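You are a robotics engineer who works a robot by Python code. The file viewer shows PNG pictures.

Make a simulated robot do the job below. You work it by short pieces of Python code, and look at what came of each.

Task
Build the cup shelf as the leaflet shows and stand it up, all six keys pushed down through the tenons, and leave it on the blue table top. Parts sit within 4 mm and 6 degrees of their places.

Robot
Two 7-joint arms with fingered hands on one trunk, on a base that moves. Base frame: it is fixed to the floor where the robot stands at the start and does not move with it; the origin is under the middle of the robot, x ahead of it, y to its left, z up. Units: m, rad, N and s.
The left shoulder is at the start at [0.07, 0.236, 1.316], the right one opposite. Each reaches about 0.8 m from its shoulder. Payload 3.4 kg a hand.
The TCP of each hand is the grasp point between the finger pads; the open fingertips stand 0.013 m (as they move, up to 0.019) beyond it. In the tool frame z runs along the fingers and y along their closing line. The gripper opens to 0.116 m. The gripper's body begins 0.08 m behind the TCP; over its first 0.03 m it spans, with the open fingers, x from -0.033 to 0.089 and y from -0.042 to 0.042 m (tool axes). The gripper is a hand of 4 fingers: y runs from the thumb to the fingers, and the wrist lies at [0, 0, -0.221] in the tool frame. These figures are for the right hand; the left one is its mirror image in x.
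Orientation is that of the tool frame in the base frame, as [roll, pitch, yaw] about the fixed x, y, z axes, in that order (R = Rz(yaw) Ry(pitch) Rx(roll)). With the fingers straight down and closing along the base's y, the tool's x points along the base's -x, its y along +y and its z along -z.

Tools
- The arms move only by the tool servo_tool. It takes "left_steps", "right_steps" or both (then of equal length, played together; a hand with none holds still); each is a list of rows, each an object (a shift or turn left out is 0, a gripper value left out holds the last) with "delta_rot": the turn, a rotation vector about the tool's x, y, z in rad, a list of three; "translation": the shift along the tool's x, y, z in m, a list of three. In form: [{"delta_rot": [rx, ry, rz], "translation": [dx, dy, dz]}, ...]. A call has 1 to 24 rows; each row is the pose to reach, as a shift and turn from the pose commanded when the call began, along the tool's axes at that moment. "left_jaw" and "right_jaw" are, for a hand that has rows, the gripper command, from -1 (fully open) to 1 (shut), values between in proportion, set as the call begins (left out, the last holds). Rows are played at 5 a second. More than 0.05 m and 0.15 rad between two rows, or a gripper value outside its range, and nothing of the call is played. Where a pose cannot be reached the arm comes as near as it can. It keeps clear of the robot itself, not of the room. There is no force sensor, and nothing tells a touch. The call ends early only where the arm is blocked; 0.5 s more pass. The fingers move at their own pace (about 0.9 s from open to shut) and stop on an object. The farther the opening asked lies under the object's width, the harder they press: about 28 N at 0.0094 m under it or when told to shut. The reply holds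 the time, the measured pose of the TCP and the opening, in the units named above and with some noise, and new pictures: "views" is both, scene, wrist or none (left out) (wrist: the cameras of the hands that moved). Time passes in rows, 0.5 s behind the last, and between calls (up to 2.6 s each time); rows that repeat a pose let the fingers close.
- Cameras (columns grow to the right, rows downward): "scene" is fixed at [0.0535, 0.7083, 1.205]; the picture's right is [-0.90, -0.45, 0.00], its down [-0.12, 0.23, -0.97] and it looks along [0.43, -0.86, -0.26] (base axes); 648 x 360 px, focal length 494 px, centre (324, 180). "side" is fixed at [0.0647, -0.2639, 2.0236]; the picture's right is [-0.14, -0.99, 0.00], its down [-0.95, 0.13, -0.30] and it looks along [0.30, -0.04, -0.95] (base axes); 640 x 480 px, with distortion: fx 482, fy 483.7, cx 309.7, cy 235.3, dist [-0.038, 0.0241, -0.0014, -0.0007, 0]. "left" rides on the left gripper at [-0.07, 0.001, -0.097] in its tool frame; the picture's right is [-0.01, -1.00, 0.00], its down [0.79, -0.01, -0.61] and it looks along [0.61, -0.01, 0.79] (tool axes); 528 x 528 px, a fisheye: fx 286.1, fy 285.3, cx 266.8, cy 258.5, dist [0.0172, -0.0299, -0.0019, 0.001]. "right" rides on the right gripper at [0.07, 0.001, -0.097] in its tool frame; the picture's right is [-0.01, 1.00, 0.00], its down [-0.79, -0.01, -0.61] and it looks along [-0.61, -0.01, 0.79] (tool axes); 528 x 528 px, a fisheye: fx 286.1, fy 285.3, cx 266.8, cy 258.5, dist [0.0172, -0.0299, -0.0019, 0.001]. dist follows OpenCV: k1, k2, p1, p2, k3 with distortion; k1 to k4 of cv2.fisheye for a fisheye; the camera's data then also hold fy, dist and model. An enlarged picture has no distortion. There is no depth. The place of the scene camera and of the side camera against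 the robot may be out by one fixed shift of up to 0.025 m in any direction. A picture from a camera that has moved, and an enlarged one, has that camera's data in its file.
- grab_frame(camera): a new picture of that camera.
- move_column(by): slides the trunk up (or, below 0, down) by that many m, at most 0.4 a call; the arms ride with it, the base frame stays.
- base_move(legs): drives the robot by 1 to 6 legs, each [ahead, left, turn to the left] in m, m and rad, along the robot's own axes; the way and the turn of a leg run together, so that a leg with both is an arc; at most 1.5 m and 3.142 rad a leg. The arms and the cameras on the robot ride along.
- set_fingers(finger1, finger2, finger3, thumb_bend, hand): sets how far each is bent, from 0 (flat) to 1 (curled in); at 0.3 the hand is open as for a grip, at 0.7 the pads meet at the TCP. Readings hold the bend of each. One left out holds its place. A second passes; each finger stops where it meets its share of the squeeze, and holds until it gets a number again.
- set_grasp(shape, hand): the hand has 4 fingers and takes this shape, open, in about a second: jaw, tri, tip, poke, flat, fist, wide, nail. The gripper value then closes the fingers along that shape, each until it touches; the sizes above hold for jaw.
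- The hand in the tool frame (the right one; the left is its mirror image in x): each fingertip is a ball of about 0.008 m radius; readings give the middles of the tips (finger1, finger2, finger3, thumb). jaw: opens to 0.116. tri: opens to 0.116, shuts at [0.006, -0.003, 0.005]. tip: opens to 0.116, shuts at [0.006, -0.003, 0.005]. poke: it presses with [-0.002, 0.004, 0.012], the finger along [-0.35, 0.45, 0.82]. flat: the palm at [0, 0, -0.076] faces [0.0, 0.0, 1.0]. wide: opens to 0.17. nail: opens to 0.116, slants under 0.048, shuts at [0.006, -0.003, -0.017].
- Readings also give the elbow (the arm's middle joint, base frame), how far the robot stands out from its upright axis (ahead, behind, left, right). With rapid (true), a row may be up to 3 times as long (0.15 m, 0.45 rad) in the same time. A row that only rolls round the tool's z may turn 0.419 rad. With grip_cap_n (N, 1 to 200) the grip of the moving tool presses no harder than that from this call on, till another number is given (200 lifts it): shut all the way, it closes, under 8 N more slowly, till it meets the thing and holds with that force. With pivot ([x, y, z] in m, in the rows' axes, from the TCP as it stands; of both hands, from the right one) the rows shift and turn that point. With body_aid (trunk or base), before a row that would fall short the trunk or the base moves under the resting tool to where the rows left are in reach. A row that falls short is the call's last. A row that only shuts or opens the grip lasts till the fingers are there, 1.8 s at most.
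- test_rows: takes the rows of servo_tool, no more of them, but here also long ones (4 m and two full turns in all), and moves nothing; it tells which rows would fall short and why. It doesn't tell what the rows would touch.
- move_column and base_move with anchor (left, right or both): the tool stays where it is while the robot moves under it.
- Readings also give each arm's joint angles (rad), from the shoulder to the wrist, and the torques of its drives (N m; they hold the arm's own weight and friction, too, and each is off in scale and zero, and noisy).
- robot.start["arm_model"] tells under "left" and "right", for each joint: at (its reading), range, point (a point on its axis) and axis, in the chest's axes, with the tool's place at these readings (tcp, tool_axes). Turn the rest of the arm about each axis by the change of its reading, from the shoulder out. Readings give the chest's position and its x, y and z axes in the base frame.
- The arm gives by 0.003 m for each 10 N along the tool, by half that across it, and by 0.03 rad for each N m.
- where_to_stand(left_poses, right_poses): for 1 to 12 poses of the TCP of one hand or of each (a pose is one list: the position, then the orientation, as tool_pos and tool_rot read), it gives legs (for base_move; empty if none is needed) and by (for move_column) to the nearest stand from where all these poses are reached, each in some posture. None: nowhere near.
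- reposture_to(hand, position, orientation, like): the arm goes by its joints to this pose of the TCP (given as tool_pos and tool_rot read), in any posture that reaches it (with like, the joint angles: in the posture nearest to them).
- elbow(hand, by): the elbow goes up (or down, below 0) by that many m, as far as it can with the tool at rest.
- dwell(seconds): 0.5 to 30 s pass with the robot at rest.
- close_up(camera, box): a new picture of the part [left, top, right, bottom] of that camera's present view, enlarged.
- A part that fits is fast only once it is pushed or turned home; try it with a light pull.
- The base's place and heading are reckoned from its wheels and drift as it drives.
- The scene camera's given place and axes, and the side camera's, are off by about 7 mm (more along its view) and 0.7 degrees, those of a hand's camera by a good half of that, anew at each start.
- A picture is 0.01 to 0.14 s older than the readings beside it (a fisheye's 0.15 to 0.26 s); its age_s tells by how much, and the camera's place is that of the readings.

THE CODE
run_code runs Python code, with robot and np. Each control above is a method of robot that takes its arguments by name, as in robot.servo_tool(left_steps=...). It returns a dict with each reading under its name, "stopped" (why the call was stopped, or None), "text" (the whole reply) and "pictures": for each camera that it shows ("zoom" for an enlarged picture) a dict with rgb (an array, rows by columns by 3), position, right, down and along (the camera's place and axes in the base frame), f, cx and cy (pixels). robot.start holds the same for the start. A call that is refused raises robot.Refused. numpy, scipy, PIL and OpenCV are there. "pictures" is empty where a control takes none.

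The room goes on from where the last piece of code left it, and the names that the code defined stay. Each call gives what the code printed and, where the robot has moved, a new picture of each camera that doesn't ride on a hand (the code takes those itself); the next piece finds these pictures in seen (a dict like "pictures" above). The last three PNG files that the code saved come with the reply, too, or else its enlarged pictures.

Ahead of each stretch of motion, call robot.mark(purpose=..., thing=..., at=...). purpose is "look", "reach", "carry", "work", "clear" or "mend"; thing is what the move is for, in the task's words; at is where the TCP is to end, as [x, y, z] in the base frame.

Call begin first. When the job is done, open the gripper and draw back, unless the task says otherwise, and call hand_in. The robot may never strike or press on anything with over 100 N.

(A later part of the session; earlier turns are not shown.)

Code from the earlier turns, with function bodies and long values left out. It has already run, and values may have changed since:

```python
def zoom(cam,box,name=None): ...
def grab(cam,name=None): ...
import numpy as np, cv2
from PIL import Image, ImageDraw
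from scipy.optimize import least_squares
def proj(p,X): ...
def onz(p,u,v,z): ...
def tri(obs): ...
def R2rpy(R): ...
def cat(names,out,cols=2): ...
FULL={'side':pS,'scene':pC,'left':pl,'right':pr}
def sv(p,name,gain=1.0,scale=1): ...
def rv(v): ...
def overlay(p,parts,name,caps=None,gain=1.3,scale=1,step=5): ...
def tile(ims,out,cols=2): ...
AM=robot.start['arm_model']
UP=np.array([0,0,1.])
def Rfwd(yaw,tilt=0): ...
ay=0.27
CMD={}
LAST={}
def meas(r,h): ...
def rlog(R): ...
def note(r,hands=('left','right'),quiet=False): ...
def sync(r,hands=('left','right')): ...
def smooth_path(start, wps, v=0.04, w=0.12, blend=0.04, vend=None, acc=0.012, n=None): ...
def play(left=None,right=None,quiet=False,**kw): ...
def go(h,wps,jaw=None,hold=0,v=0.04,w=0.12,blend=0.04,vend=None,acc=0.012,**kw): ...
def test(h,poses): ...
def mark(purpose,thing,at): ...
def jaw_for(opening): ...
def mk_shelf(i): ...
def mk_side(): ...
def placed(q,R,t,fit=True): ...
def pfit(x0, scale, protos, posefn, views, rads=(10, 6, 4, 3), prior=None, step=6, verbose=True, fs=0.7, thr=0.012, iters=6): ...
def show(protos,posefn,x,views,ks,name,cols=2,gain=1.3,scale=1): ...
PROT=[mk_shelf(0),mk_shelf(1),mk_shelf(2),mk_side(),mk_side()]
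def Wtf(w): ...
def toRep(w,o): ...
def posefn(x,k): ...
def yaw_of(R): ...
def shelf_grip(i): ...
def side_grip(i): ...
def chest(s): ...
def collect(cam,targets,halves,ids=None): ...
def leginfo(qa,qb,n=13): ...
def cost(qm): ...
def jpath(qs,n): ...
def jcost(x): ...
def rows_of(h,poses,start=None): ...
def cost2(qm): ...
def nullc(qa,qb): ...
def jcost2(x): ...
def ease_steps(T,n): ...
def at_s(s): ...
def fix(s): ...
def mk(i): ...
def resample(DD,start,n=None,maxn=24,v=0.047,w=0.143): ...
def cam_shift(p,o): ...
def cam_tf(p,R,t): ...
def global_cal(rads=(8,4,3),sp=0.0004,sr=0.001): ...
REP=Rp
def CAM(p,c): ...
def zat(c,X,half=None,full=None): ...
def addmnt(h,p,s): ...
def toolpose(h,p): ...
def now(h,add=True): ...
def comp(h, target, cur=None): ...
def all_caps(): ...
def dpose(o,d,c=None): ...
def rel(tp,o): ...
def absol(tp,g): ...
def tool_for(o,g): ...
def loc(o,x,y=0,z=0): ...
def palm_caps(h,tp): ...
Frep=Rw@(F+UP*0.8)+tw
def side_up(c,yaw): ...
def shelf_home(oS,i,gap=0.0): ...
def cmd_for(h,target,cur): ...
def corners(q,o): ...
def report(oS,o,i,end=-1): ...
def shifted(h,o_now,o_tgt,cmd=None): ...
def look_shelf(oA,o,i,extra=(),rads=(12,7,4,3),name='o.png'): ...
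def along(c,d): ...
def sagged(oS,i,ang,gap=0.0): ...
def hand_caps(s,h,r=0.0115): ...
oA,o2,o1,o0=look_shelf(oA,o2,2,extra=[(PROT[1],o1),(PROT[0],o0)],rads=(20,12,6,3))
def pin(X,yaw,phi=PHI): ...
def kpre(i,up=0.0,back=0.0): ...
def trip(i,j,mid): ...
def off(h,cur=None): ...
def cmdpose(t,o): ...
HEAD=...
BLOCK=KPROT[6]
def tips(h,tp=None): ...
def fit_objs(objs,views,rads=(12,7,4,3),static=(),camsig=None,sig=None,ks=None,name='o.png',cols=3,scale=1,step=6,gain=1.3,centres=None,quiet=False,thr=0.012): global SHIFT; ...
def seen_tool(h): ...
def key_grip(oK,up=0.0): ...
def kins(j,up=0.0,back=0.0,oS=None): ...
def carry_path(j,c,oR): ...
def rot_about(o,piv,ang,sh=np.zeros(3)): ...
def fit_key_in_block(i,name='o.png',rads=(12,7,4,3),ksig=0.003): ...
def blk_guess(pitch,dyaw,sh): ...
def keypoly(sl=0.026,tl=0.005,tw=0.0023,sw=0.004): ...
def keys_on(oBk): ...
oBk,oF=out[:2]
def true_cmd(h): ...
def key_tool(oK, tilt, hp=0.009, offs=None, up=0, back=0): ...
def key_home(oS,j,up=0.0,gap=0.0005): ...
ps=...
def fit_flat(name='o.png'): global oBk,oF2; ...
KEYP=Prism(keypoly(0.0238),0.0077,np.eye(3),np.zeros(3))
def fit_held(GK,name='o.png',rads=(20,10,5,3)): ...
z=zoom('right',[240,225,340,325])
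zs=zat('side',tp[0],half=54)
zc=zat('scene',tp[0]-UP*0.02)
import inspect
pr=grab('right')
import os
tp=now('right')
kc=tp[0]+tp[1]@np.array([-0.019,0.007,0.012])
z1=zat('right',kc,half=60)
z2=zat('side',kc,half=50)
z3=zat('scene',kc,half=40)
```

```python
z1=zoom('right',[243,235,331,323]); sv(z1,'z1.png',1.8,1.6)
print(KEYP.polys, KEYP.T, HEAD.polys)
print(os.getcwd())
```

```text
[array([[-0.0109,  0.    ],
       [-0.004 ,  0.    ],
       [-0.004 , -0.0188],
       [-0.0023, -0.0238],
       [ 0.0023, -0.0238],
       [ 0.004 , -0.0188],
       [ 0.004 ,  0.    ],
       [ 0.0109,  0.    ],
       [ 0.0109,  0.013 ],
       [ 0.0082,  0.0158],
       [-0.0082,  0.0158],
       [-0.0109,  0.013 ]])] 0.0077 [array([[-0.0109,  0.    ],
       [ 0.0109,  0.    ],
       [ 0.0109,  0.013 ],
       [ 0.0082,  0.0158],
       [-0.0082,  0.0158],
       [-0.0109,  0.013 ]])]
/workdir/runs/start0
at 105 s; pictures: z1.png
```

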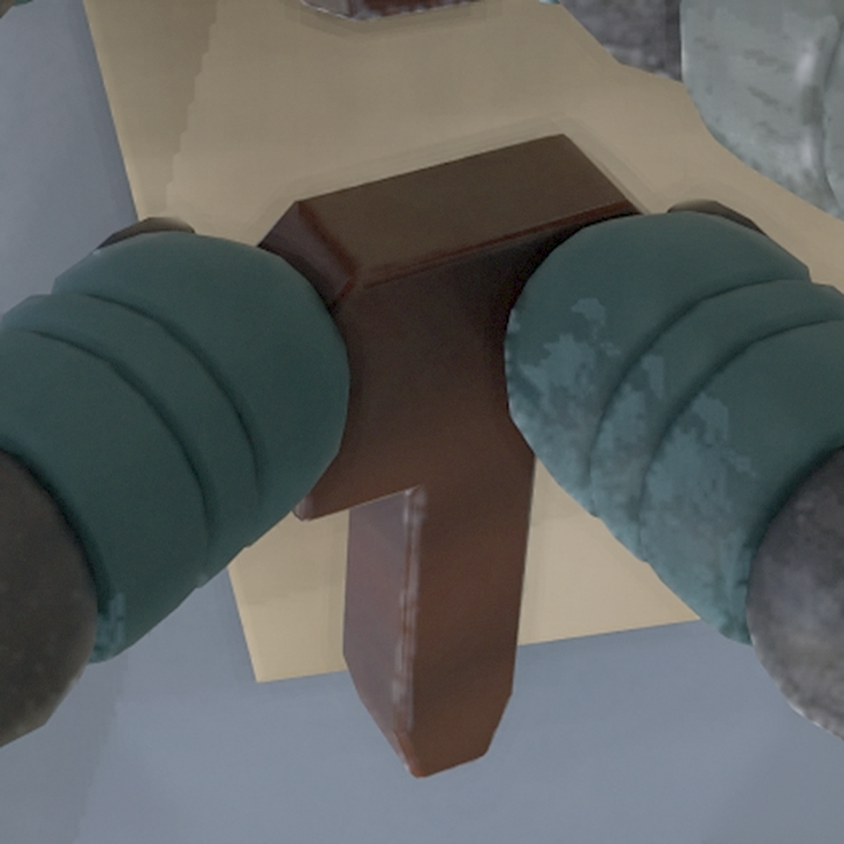

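```python
tp=now('right'); z1=zoom('right',[243,235,331,323]); pz=CAM(z1,'right'); print(z1['rgb'].shape)
T2=KEYP.T/2
# key frame: x across, y up, z toward the back (away from camera). x = y cross z
Rk0=np.c_[np.cross(tp[1][:,0],tp[1][:,2]),tp[1][:,0],tp[1][:,2]]
sx=np.sign(Rk0[:,0]@tp[1][:,1]); print('key x is picture right?',sx)
pts=[((-0.0082,0.0158,T2),(301,201)),((0.0082,0.0158,T2),(564,134)),((-0.0082,0.0158,-T2),(358,283)),((0.0082,0.0158,-T2),(636,213)),((-0.004,0,-T2),(420,488)),((-0.0109,0,-T2),(305,519)),((-0.004,-0.0188,-T2),(405,735)),((-0.0023,-0.0238,-T2),(418,777)),((0.0023,-0.0238,-T2),(487,756)),((0.004,-0.0188,-T2),(512,693)),((-0.004,-0.0188,T2),(344,655))]
Xk=np.array([a for a,b in pts])*[sx,1,1]; uv=np.array([b for a,b in pts])/1.6
def rs(x): return (proj(pz,Xk@(rv(x[:3])@Rk0).T+tp[0]+tp[1]@np.array([-0.026,0.007,0.008])+x[3:])-uv).ravel()
s=least_squares(rs,np.zeros(6),x_scale=[1,1,1,.01,.01,.01]); print(np.round(s.fun,1))
oK=(rv(s.x[:3])@Rk0,tp[0]+tp[1]@np.array([-0.026,0.007,0.008])+s.x[3:]); GK=rel(tp,oK); print(GK)
GK=fit_held(GK,rads=(6,4,3)); print(GK)
oK=absol(tp,GK); C=corners(KEYP,oK); print('lowest',C[np.argmin(C[:,2])], 'tips',tips('right',tp))
```

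```text
(528, 528, 3)
key x is picture right? -1.0
[-1.2  0.5 -0.4  2.6  2.7 -2.4 -0.8 -1.9 -1.7  1.8  0.4  2.4 -3.2 -2.8  1.5  2.4 -0.2  1.9  3.2  0.1 -0.3 -4.7]
(array([[ 0.0333,  0.999 , -0.0286],
       [-0.9151,  0.0189, -0.4028],
       [-0.4018,  0.0396,  0.9149]]), array([-0.0312,  0.0088,  0.0131]))
fit [160 0.46] inl 0.71
cams {'right': [0.0, -0.0, 0.0]}
obj 0 moved [ 74.   -5.5 -18.1  -0.7   0.1  -1.3] sd [8.9 4.8 3.8 0.3 0.1 0.4]
tips in key frame [[11.4, 49.7, -9.2], [-3.1, 12.7, -14.7], [18.4, 11.3, -4.6], [21.1, 49.6, -4.9]] turned [0.016 0.069 0.028] moved [-0.7 -0.7  1.1]
(array([[ 0.0641,  0.9971, -0.0415],
       [-0.8843,  0.0375, -0.4653],
       [-0.4624,  0.0665,  0.8842]]), array([-0.0319,  0.0089,  0.0144]))
lowest [ 0.2573 -0.8139  0.8425] tips [[ 0.2964 -0.8178  0.8641]
 [ 0.2564 -0.8154  0.8625]
 [ 0.2655 -0.7934  0.8635]
 [ 0.301  -0.8082  0.8648]]
at 105 s; pictures: o.png
```

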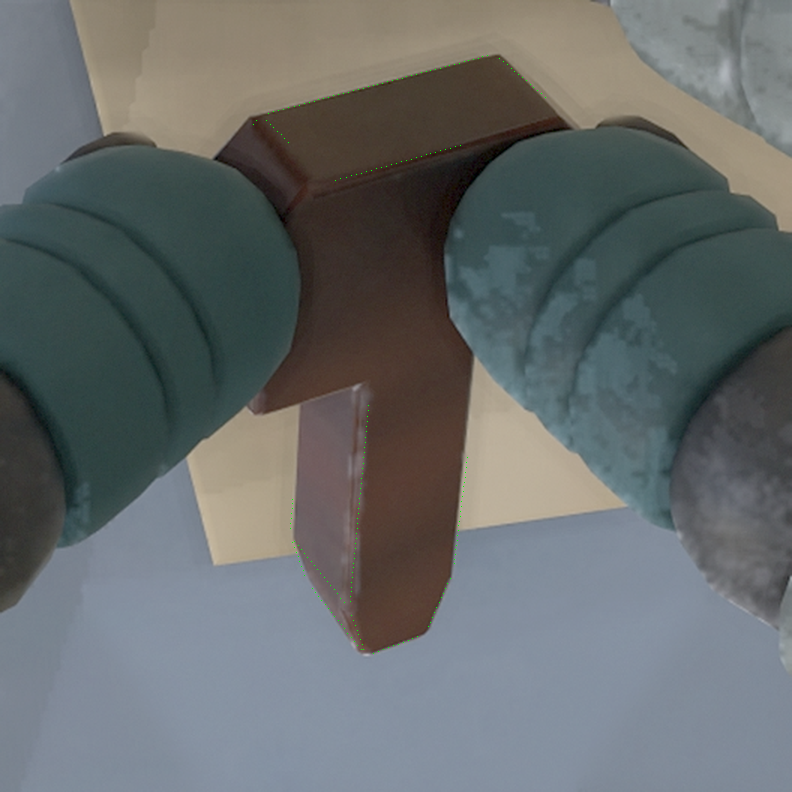

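```python
z2=zat('side',oK[1],half=30); z3=zat('scene',oK[1],half=30)
ims=[]
for z,c in ((z2,'side'),(z3,'scene')):
    sv(z,'t_'+c+'.png',1.8,1.2)
    ims.append(overlay(CAM(z,c),[placed(KEYP,*oK)],None,None,1.8,1.2))
cat(['t_side.png','t_scene.png'],'z.png',2)
tile(ims,'o.png',2)
print(LAST.keys()); print(LAST['text'][:3000])
```

```text
dict_keys(['stopped', 'text', 'time', 'left_tool_pos', 'left_tool_rot', 'left_opening', 'left_shape', 'left_bend', 'left_fingertips', 'left_joint angles', 'left_joint torques', 'left_elbow', 'right_tool_pos', 'right_tool_rot', 'right_opening', 'right_shape', 'right_bend', 'right_fingertips', 'right_joint angles', 'right_joint torques', 'right_elbow', 'trunk travel left (down, up)', 'robot x, y, heading', 'stands out', 'chest position', 'chest axes', 'arm_model', "left joints allow a turn about the tool's z of", "right joints allow a turn about the tool's z of"])
time: 105.1
left_tool_pos: [0.6183, -0.2293, 0.999]
left_tool_rot: [3.119, -0.016, -2.865]
left_opening: 0.0282
left_shape: jaw
left_bend: [0.6, 0.6, 0.61, 0.61]
left_fingertips: [[-0.0193, 0.0217, 0.0045], [0.0197, 0.0223, 0.0038], [0.0193, -0.0206, 0.0042], [-0.0179, -0.0213, 0.0041]]
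left_joint angles: [1.602, 0.723, -1.37, 1.368, -1.58, 1.813, -0.143]
left_joint torques: [14.58, -0.43, 7.06, 0.59, 0.14, -0.12, 0.07]
left_elbow: [0.4723, 0.03, 1.1553]
right_tool_pos: [0.281, -0.8057, 0.8691]
right_tool_rot: [3.141, -0.059, -0.416]
right_opening: 0.0059
right_shape: jaw
right_bend: [0.72, 0.63, 0.72, 0.73]
right_fingertips: [[0.0188, 0.005, 0.0043], [-0.0188, 0.019, 0.0037], [-0.0193, -0.0048, 0.0026], [0.0191, -0.0056, 0.0036]]
right_joint angles: [1.25, 1.117, -1.285, 1.368, 1.426, -1.477, 1.719]
right_joint torques: [10.74, 3.17, 5.87, 0.81, 0.03, 0.03, -0.01]
right_elbow: [-0.017, -0.6905, 1.1042]
right joints allow a turn about the tool's z of: [1.222, -4.712]
trunk travel left (down, up): [-0.649, 0.291]
robot x, y, heading: [0.0255, -0.1774, -0.508]
stands out: [0.623, 0.263, 0.466, 0.535]
chest position: [0.0285, -0.1804, 1.1432]
chest axes: [[0.8764, -0.4816, -0.0034], [0.4816, 0.8764, 0.0002], [0.0029, -0.0018, 1.0]]
at 105 s; pictures: t_scene.png, z.png, o.png
```

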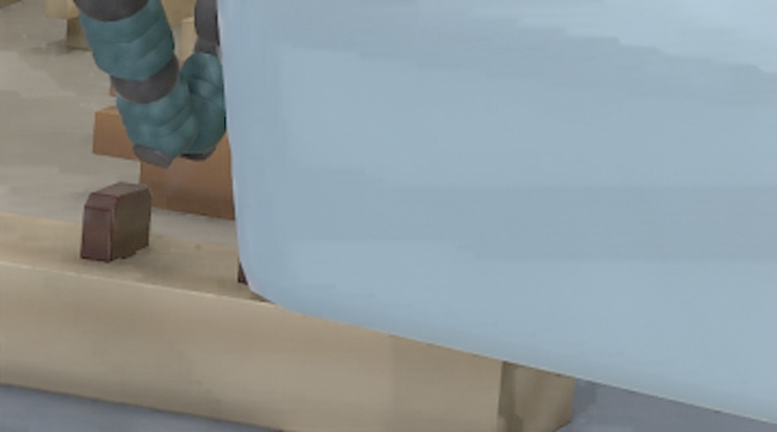

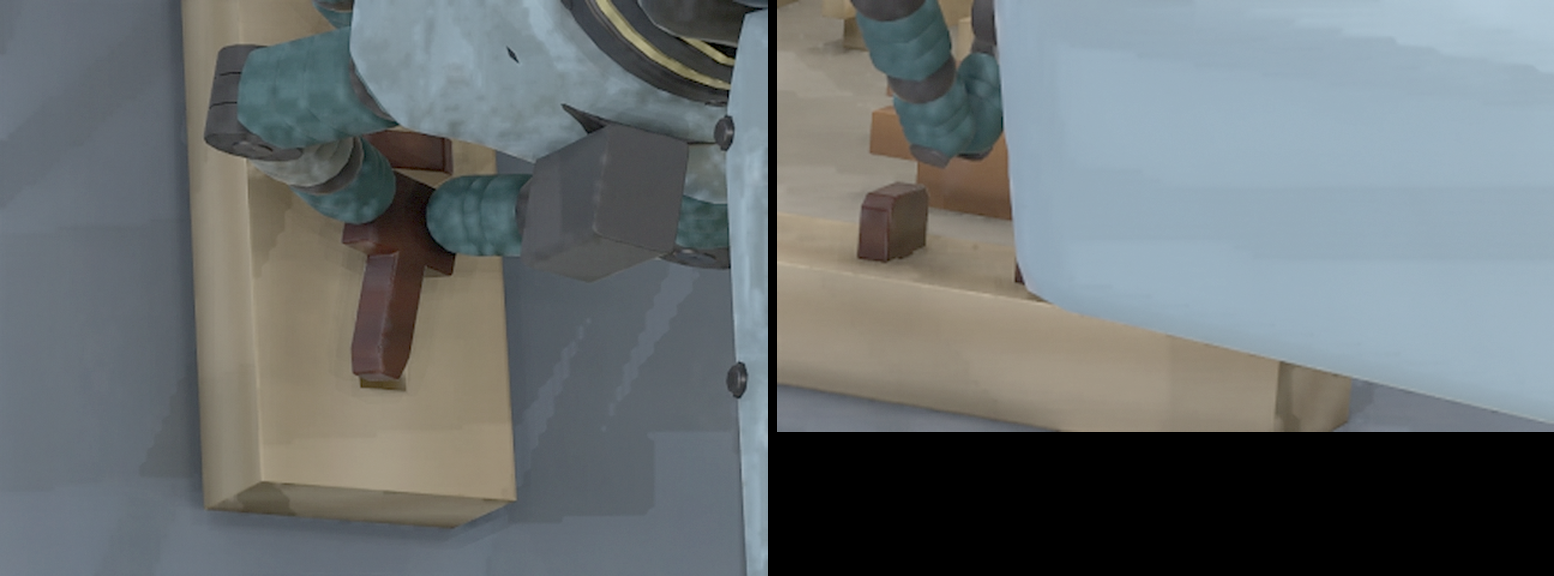

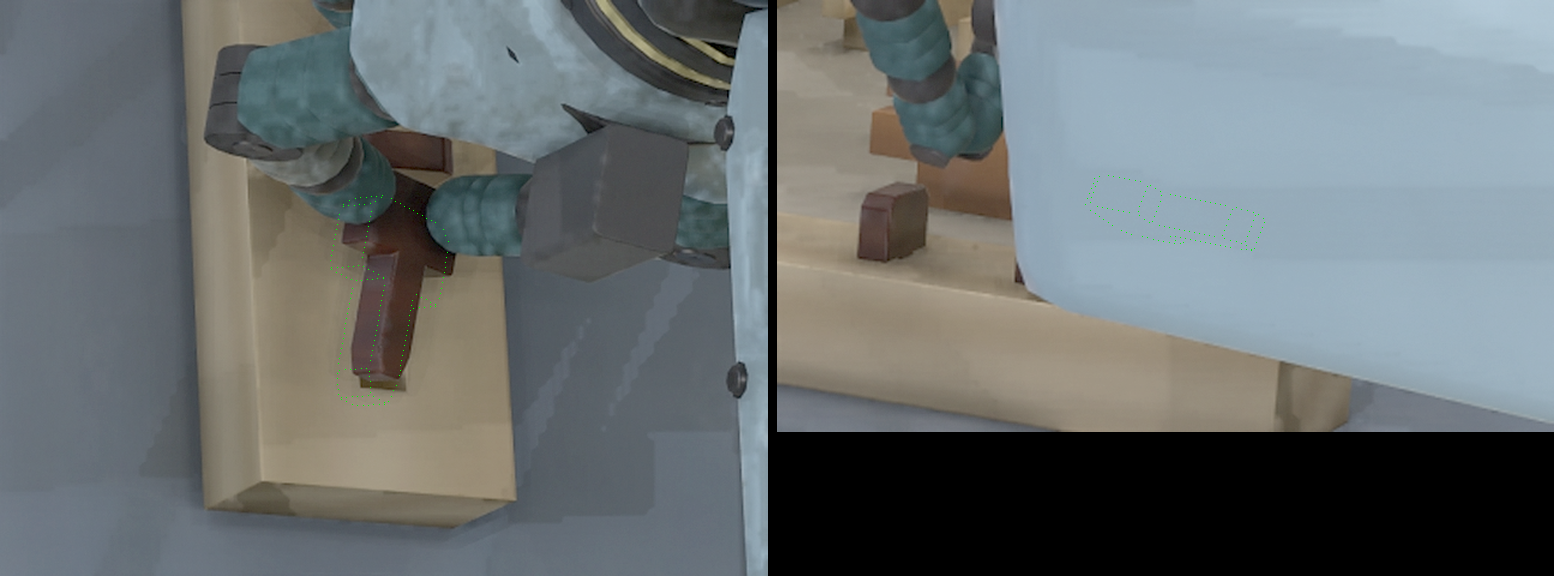

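```python
tp=now('right')
vs=[('right',zat('right',oK[1],half=50)),('side',zat('side',oK[1],half=53)),('right',zat('right',loc(oBk,0),half=150)),('right',FULL['right'])]
oK2=(oK[0],oK[1]+tp[1]@np.array([0.004,0,-0.0045]))
objs=[(KEYP,oK2),(BLOCK,oBk)]+[(HEAD,REP[5+j]) for j in (2,3)]
out=fit_objs(objs,vs,rads=(14,8,4,3),camsig=0.001,gain=1.7,step=4,ks=[0,1,2],name='o.png',sig=[np.array([0.2]*3+[0.005]*3),np.array([0.002,0.002,0.02,0.004,0.004,0.0003])]+[np.array([0.003,0.003,0.05,0.003,0.003,0.0003])]*2)
tp2=seen_tool('right'); print('tips in key frame',np.round((tips('right',tp2)-out[0][1])@out[0][0]*1000,1).tolist()); print(rel(tp2,out[0]))
```

```text
fit [188 1.12][269 0.24][357 0.14][186 0.39] inl 0.87
cams {'right': [1.3, -0.8, 0.5], 'side': [-0.2, 0.1, -0.1]}
obj 0 moved [  7.1 -33.1   8.5   0.1   0.2  -1.2] sd [10.7  6.8  2.7  0.6  0.6  0.4]
obj 1 moved [ 0.4  0.2  0.3 -0.4 -0.2  0. ] sd [1.8 1.6 1.2 0.5 0.6 0.3]
obj 2 moved [ 0.   0.2 -0.6  0.5 -0.4  0. ] sd [ 3.   3.  29.4  0.6  0.6  0.3]
obj 3 moved [-0.1  0.  35.6  0.6 -0.1 -0. ] sd [ 3.   3.  22.5  0.6  0.6  0.3]
tips in key frame [[8.7, 47.9, -5.7], [-5.0, 10.7, -12.2], [16.4, 9.4, -1.7], [18.3, 47.8, -1.2]]
(array([[ 0.045 ,  0.9988, -0.0205],
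       [-0.8752,  0.0295, -0.4829],
       [-0.4817,  0.0396,  0.8754]]), array([-0.0295,  0.0085,  0.0116]))
at 105 s; pictures: o.png
```

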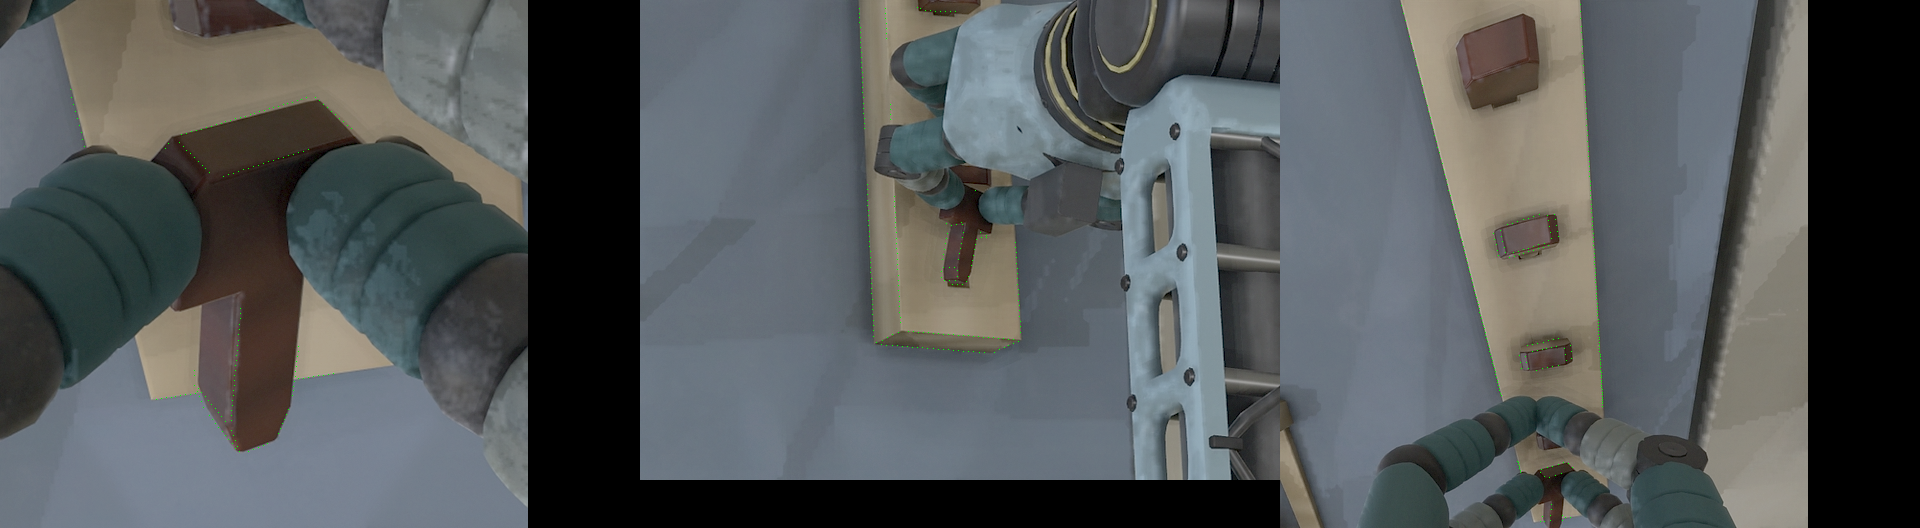

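```python
oBk=out[1]; GK=rel(tp2,out[0])
def look_frame(oS,os_,name='o.png',rads=(8,5,3),right=None,ks=(0,1,2,3,4,5)):
    now('left')
    vs=[('left',zat('left',loc(oS,0.2,0,-0.007),half=44)),('left',FULL['left']),('scene',zat('scene',loc(oS,0.19))),('scene',zat('scene',loc(oS,0.118))),('scene',zat('scene',loc(oS,0.034))),('side',zat('side',loc(oS,0.1))),('scene',zat('scene',loc(os_[0],0.1))),('scene',zat('scene',loc(os_[1],0.1))),('scene',zat('scene',loc(os_[2],0.1)))]
    if right: vs+=right
    out=fit_objs([(PROT[3],oS)]+[(PROT[i],os_[i]) for i in range(3)],vs,rads=rads,ks=list(ks),name=name,camsig=0.0005)
    for i in range(3): report(out[0],out[1+i],i)
    print('side foot',np.round((out[0][1]-Frep)*1000,1),'tilt',np.round(rlog(out[0][0]@side_up(Frep,ay)[0].T)*1000,1))
    return out
out=look_frame(oA,[o0,o1,o2])
```

```text
fit [216 0.52][203 0.47][338 0.26][407 0.28][359 0.22][710 0.44][310 0.19][292 0.22][198 0.23] inl 0.92
cams {'left': [-0.9, -0.3, -0.9], 'scene': [0.1, 0.1, 0.1], 'side': [0.1, -0.0, 0.0]}
obj 0 moved [-6.3 27.4 -1.2 -5.9 -2.5  0.4] sd [1.1 1.1 1.4 0.3 0.3 0.3]
obj 1 moved [-6.3 23.3 -5.  -0.2 -1.4 -3.2] sd [1.3 1.2 1.8 0.3 0.3 0.3]
obj 2 moved [-5.9 27.5 -4.5 -2.8 -2.3 -3.2] sd [1.4 1.1 1.5 0.3 0.3 0.3]
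obj 3 moved [12.4 11.7 -9.6 -0.5 -2.7 -0.6] sd [3.2 1.3 1.3 0.3 0.3 0.3]
tenon tip: out/left/up mm [ 5.69 -0.    1.91]  roll/pitch/yaw mrad [-2.  69.   0.5]
tenon tip: out/left/up mm [0.41 0.79 2.45]  roll/pitch/yaw mrad [-3.1 72.5 -1.4]
tenon tip: out/left/up mm [0.13 0.29 0.24]  roll/pitch/yaw mrad [16.5  3.2 -7.4]
side foot [-6.9 -2.2 -0. ] tilt [-8.3 32.4 -0.9]
at 105 s; pictures: o.png
```

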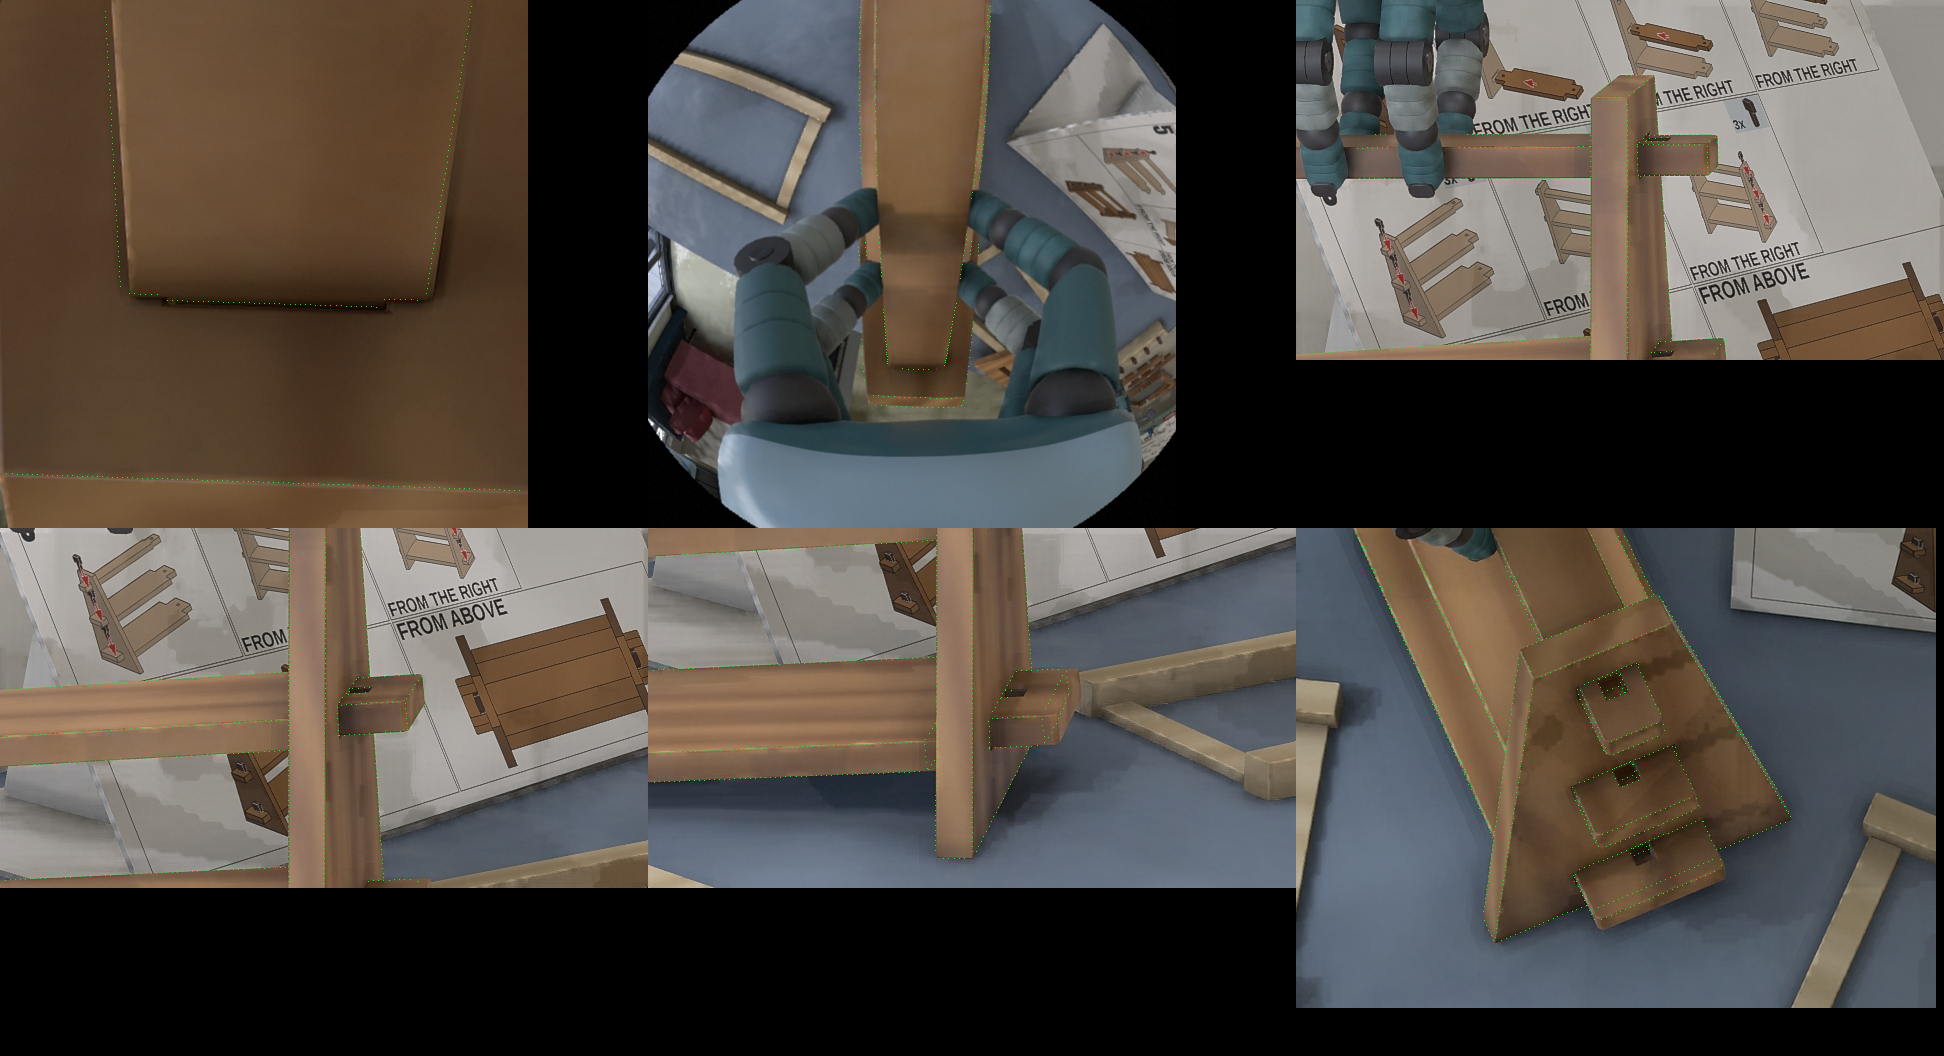

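```python
oA,o0,o1,o2=out
def key_at(oS,osh,end=-1,depth=0.0,gap=0.0005,lean=0.0):
    # key pose whose tip is `depth` below the tenon's top, tip's back edge `gap` from the side's face, leaning out by `lean`
    R,t=oS; up=R[:,0]; n=R[:,2]
    hc=loc(osh,end*0.1339); nz=osh[0][:,2]*np.sign(osh[0][2,2]); top=hc+nz*0.00575
    Rk=np.c_[np.cross(up,-n),up,-n]; Rk=rv(np.cross(up,n)*lean)@Rk
    P=top-n*((top-t)@n-0.0069-gap)-up*depth   # tip's back edge
    return Rk,P-Rk@np.array([0,-0.0238,0.00385])
print('outer normal',oA[0][:,2],'hole from face',[(loc(o,-0.1339)-oA[1])@oA[0][:,2]*1000-6.9 for o in (o0,o1,o2)])
kp=key_at(oA,o2,depth=-0.008,gap=0.0008,lean=0.05); tK=tool_for(kp,GK); print(tK,R2rpy(tK[1]),np.arctan2(tK[1][1,2],tK[1][0,2]))
oR=off('right'); print(oR)
for dep in (0,0.006,0.009,0.012):
    k=key_at(oA,o2,depth=dep,gap=0.0008,lean=0.05); t_=tool_for(k,GK); print(dep,np.round((tips('right',t_)-oA[1])@oA[0]*1000-[0,0,6.9],1).tolist())
c0=CMD['right']
wps=[(c0[0]+np.array([0.01,0.03,0.06]),Rfwd(-0.40,1.45)),(np.array([0.40,-0.52,1.04]),Rfwd(-0.25,0.6)),(tK[0]+np.array([-0.012,-0.015,0.02]),tK[1]),tK]
P=smooth_path(c0,wps,v=0.035,w=0.11,blend=0.08); print(len(P)); r=test('right',P[1::max(1,len(P)//22+0)][:23]+[P[-1]])
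```

```text
outer normal [-0.9635 -0.2657  0.0334] hole from face [np.float64(-0.6375311490520827), np.float64(4.6476128150783484), np.float64(4.867122041831649)]
(array([ 0.5096, -0.2425,  1.0666]), array([[-0.0475, -0.2333,  0.9712],
       [ 0.0329, -0.9722, -0.2319],
       [ 0.9983,  0.0209,  0.0538]])) [ 0.371  -1.513   2.5356] -0.2343808426629632
(array([0.0006, 0.0001, 0.0005]), array([[ 1.    , -0.0007, -0.0016],
       [ 0.0007,  1.    ,  0.0005],
       [ 0.0016, -0.0005,  1.    ]]))
0 [[277.0, 8.7, 13.9], [239.6, -4.9, 18.6], [238.8, 16.4, 8.0], [277.2, 18.4, 9.4]]
0.006 [[271.0, 8.7, 13.9], [233.6, -4.9, 18.6], [232.8, 16.4, 8.0], [271.2, 18.4, 9.4]]
0.009 [[268.0, 8.7, 13.9], [230.6, -4.9, 18.6], [229.8, 16.4, 8.0], [268.2, 18.4, 9.4]]
0.012 [[265.0, 8.7, 13.9], [227.6, -4.9, 18.6], [226.8, 16.4, 8.0], [265.2, 18.4, 9.4]]
22
every row is in reach
right fingertips at the last pose, as now bent (base frame): [[0.512, -0.248, 1.086], [0.51, -0.263, 1.049], [0.514, -0.239, 1.048], [0.513, -0.237, 1.086]]
at 105 s; pictures: scene, side
```

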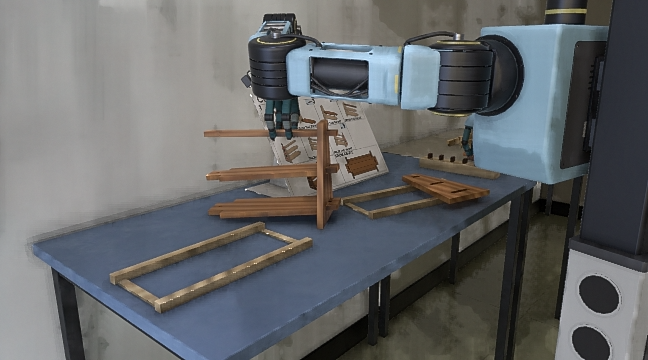

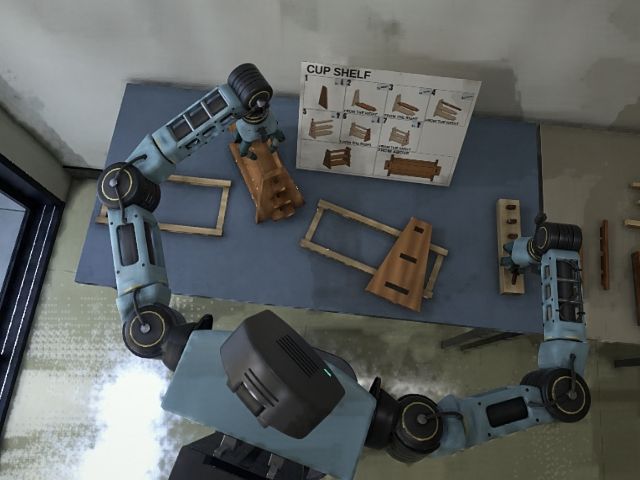

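```python
kp=key_at(oA,o2,depth=-0.008,gap=0.0035,lean=0.05); tK=tool_for(kp,GK)
wps=[(c0[0]+np.array([0.01,0.03,0.06]),Rfwd(-0.40,1.45)),(np.array([0.40,-0.52,1.04]),Rfwd(-0.25,0.6)),(tK[0]+np.array([-0.02,-0.02,0.012]),tK[1]),tK]
P=smooth_path(c0,wps,v=0.035,w=0.11,blend=0.08,vend=0.4); print(len(P))
cL=CMD['left']; L=[(cL[0]-UP*0.002*min(1,(i+1)/3),cL[1]) for i in range(3)]
mark('carry','key for the top tenon of the first side',tK[0])
r=play(left=L,right=P+[P[-1]]*(24-len(P) if len(P)<24 else 0))
tp=now('right'); sv(FULL['right'],'r.png',1.3,1.5); print(LAST['right_fingertips'])
z1=zat('right',absol(tp,GK)[1],half=70); sv(z1,'z1.png',1.6,1.3); z3=zat('scene',loc(oA,0.22),half=54); sv(z3,'z3.png',1.4,1.3); cat(['z1.png','z3.png'],'z.png',2)
```

```text
23
t=111.0 left p=[ 0.6182 -0.228   0.9969] open=0.0282 err_mm=[ 0.3  0.2 -0.2] err_mrad=[-3.  8.  1.] q= [ 1.6   0.72 -1.37  1.37 -1.58  1.81 -0.14]
t=111.0 right p=[ 0.5074 -0.2425  1.0667] open=0.0000 err_mm=[0.4 0.7 0. ] err_mrad=[2. 4. 6.] q= [ 0.84 -0.12 -1.42  1.83 -0.7  -1.48  2.77]
[[0.0194, 0.005, 0.0043], [-0.0189, 0.0068, 0.0042], [-0.0185, -0.0041, 0.005], [0.019, -0.0045, 0.0045]]
at 111 s; pictures: scene, side, z1.png, z3.png, z.png
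```

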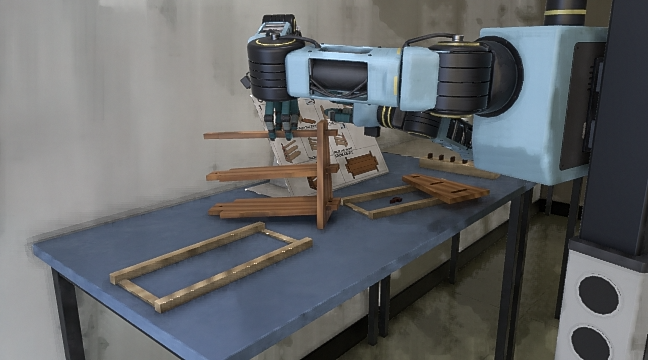

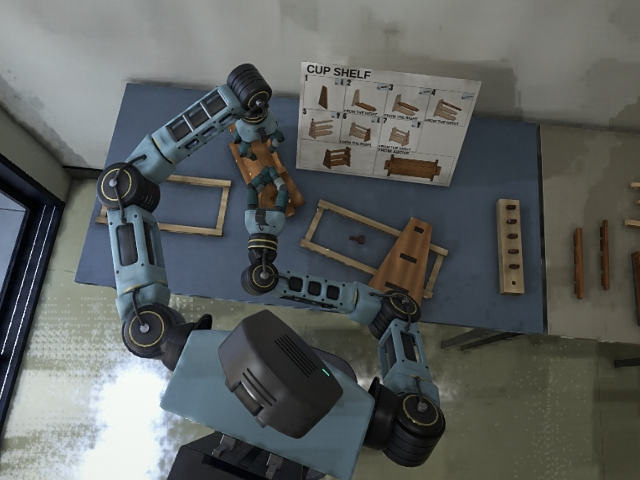

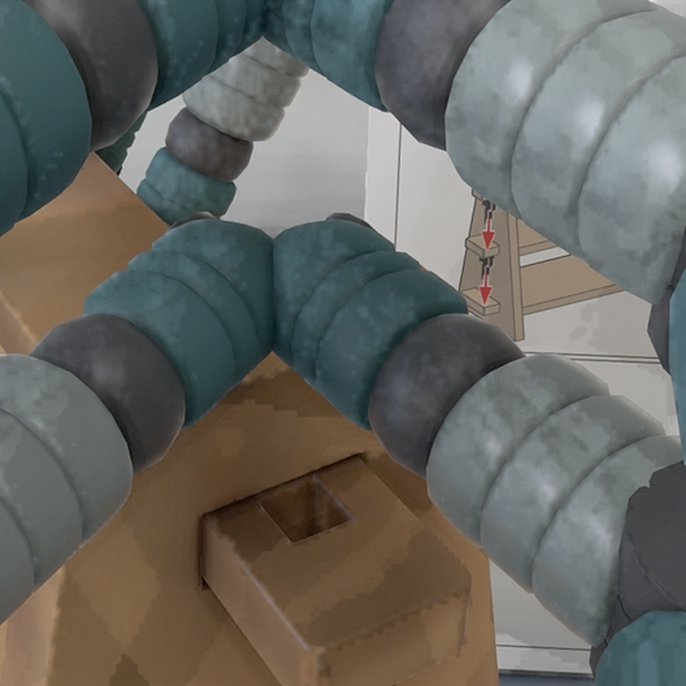

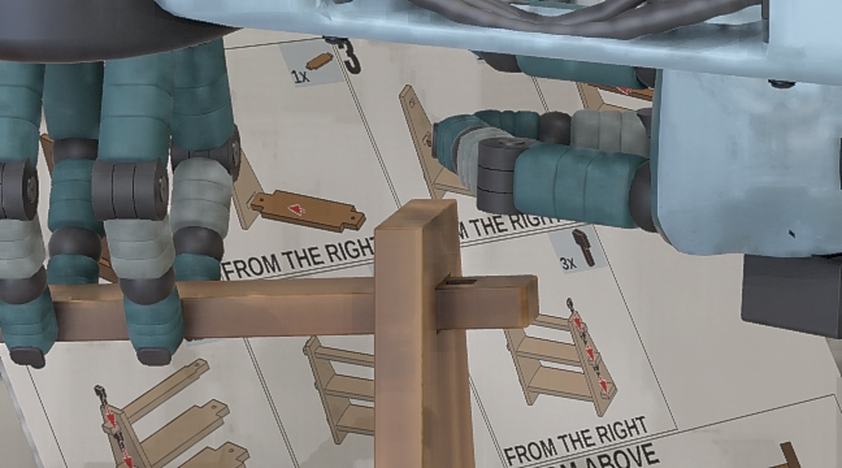

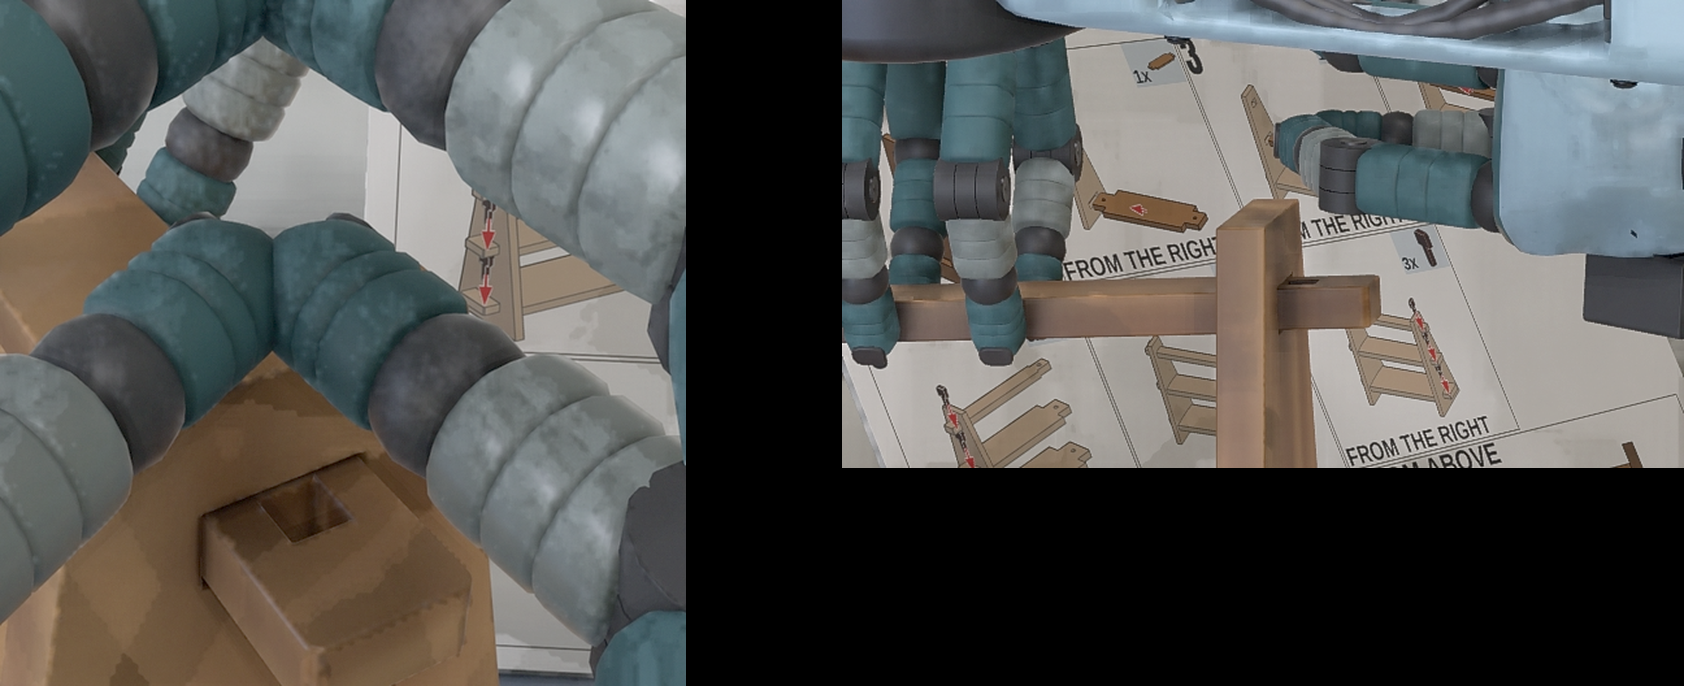

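```python
FULL['side']=grab('side'); FULL['scene']=grab('scene')
Xk=onz(CAM(FULL['side'],'side'),357,239,0.804); print(Xk)
zs=zat('side',Xk,half=53); zc=zat('scene',Xk,half=54)
sv(zs,'z1.png',1.5,1.3); sv(zc,'z3.png',1.4,1.3); cat(['z1.png','z3.png'],'z.png',2)
```

```text
[ 0.4175 -0.4408  0.804 ]
at 111 s; pictures: z1.png, z3.png, z.png
```

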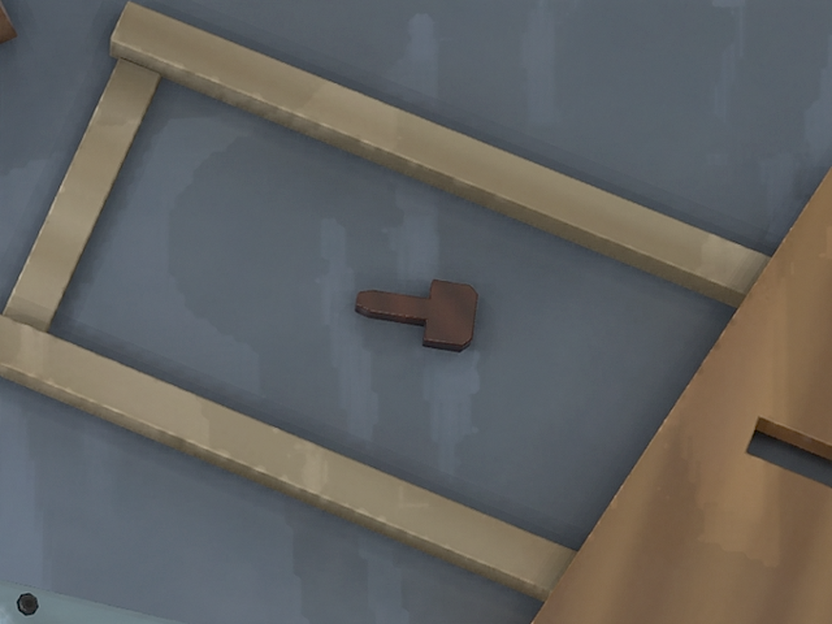

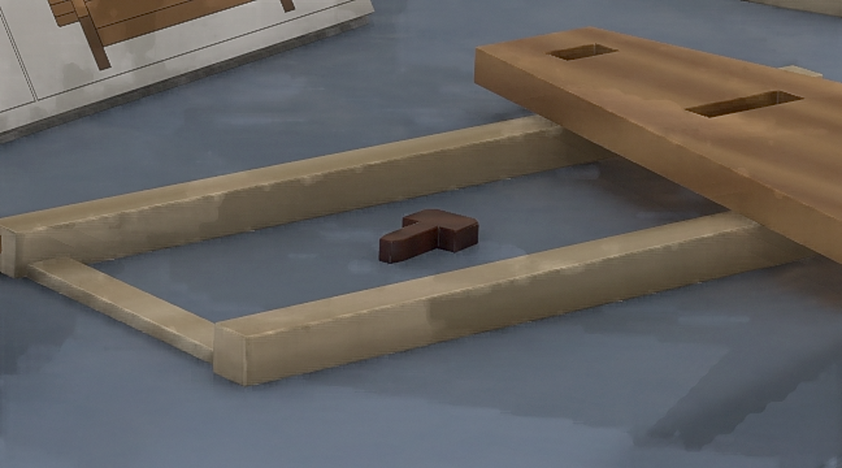

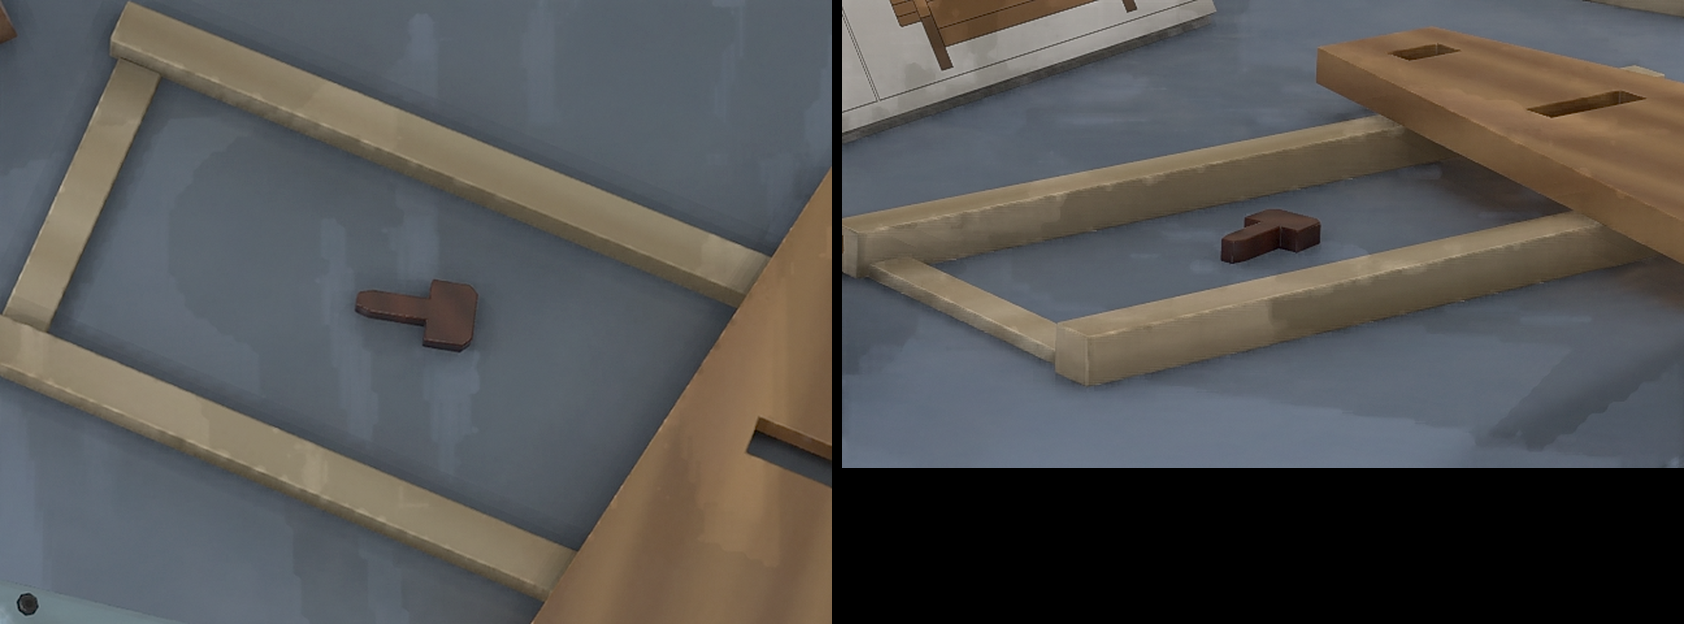

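```python
tp=now('right'); T=tips('right',tp)
zs=zat('side',T.mean(0),half=30); p=CAM(zs,'side')
def dots(z,c,X,name,gain=1.6,scale=1.5,r=0.008):
    p=CAM(z,c); sv(z,name,gain,scale); im=Image.open(name); d=ImageDraw.Draw(im)
    for x in X:
        u,v=(proj(p,x)+0.5)*scale-0.5; rr=r*p['f']/np.linalg.norm(x-p['position'])*scale
        d.ellipse([u-rr,v-rr,u+rr,v+rr],outline=(255,255,0)); d.ellipse([u-2,v-2,u+2,v+2],fill=(255,0,0))
    im.save(name)
dots(zs,'side',T,'a.png')
tl=now('left'); TLf=tips('left',tl)
zc=zat('scene',TLf.mean(0),half=27); dots(zc,'scene',TLf,'b.png',1.4)
zc=zat('scene',T.mean(0),half=27); dots(zc,'scene',T,'c.png',1.4)
print(LAST['right_bend'],LAST['right_fingertips'])
print([(j['range']) for j in AM['right']['joints']] if 'joints' in AM['right'] else AM['right'])
```

```text
[0.71, 0.71, 0.72, 0.7] [[0.0194, 0.005, 0.0043], [-0.0189, 0.0068, 0.0042], [-0.0185, -0.0041, 0.005], [0.019, -0.0045, 0.0045]]
{'at': [1.4961, 0.47665, 1.76348, 2.00643, 1.69995, 1.45665, -0.92625], 'range': [[-1.15192, 2.96706], [-0.40143, 2.56563], [-2.56563, 2.56563], [0.03491, 2.51327], [-2.86234, 2.86234], [-2.00713, 2.00713], [-3.00197, 3.00197]], 'point': [[0.0666, -0.167, 0.0005], [0.0666, -0.2339, 0.0007], [0.1394, -0.2715, -0.0045], [0.2958, -0.3844, -0.0212], [0.2361, -0.4649, -0.0359], [0.0723, -0.5881, -0.0598], [0.0725, -0.5883, -0.1148]], 'axis': [[0.0, -1.0, 0.0017], [-0.0721, -0.0017, -0.9974], [0.8862, -0.4589, -0.0633], [0.0168, 0.1685, -0.9856], [-0.7937, -0.5972, -0.1156], [0.6008, -0.7994, 0.0043], [0.0041, -0.0024, -1.0]], 'slides': [False, False, False, False, False, False, False], 'tcp': [0.0732, -0.5887, -0.2812], 'tool_axes': [[-1.0, 0.0, -0.0041], [0.0, 1.0, -0.0024], [0.0041, -0.0024, -1.0]]}
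at 111 s; pictures: a.png, b.png, c.png
```

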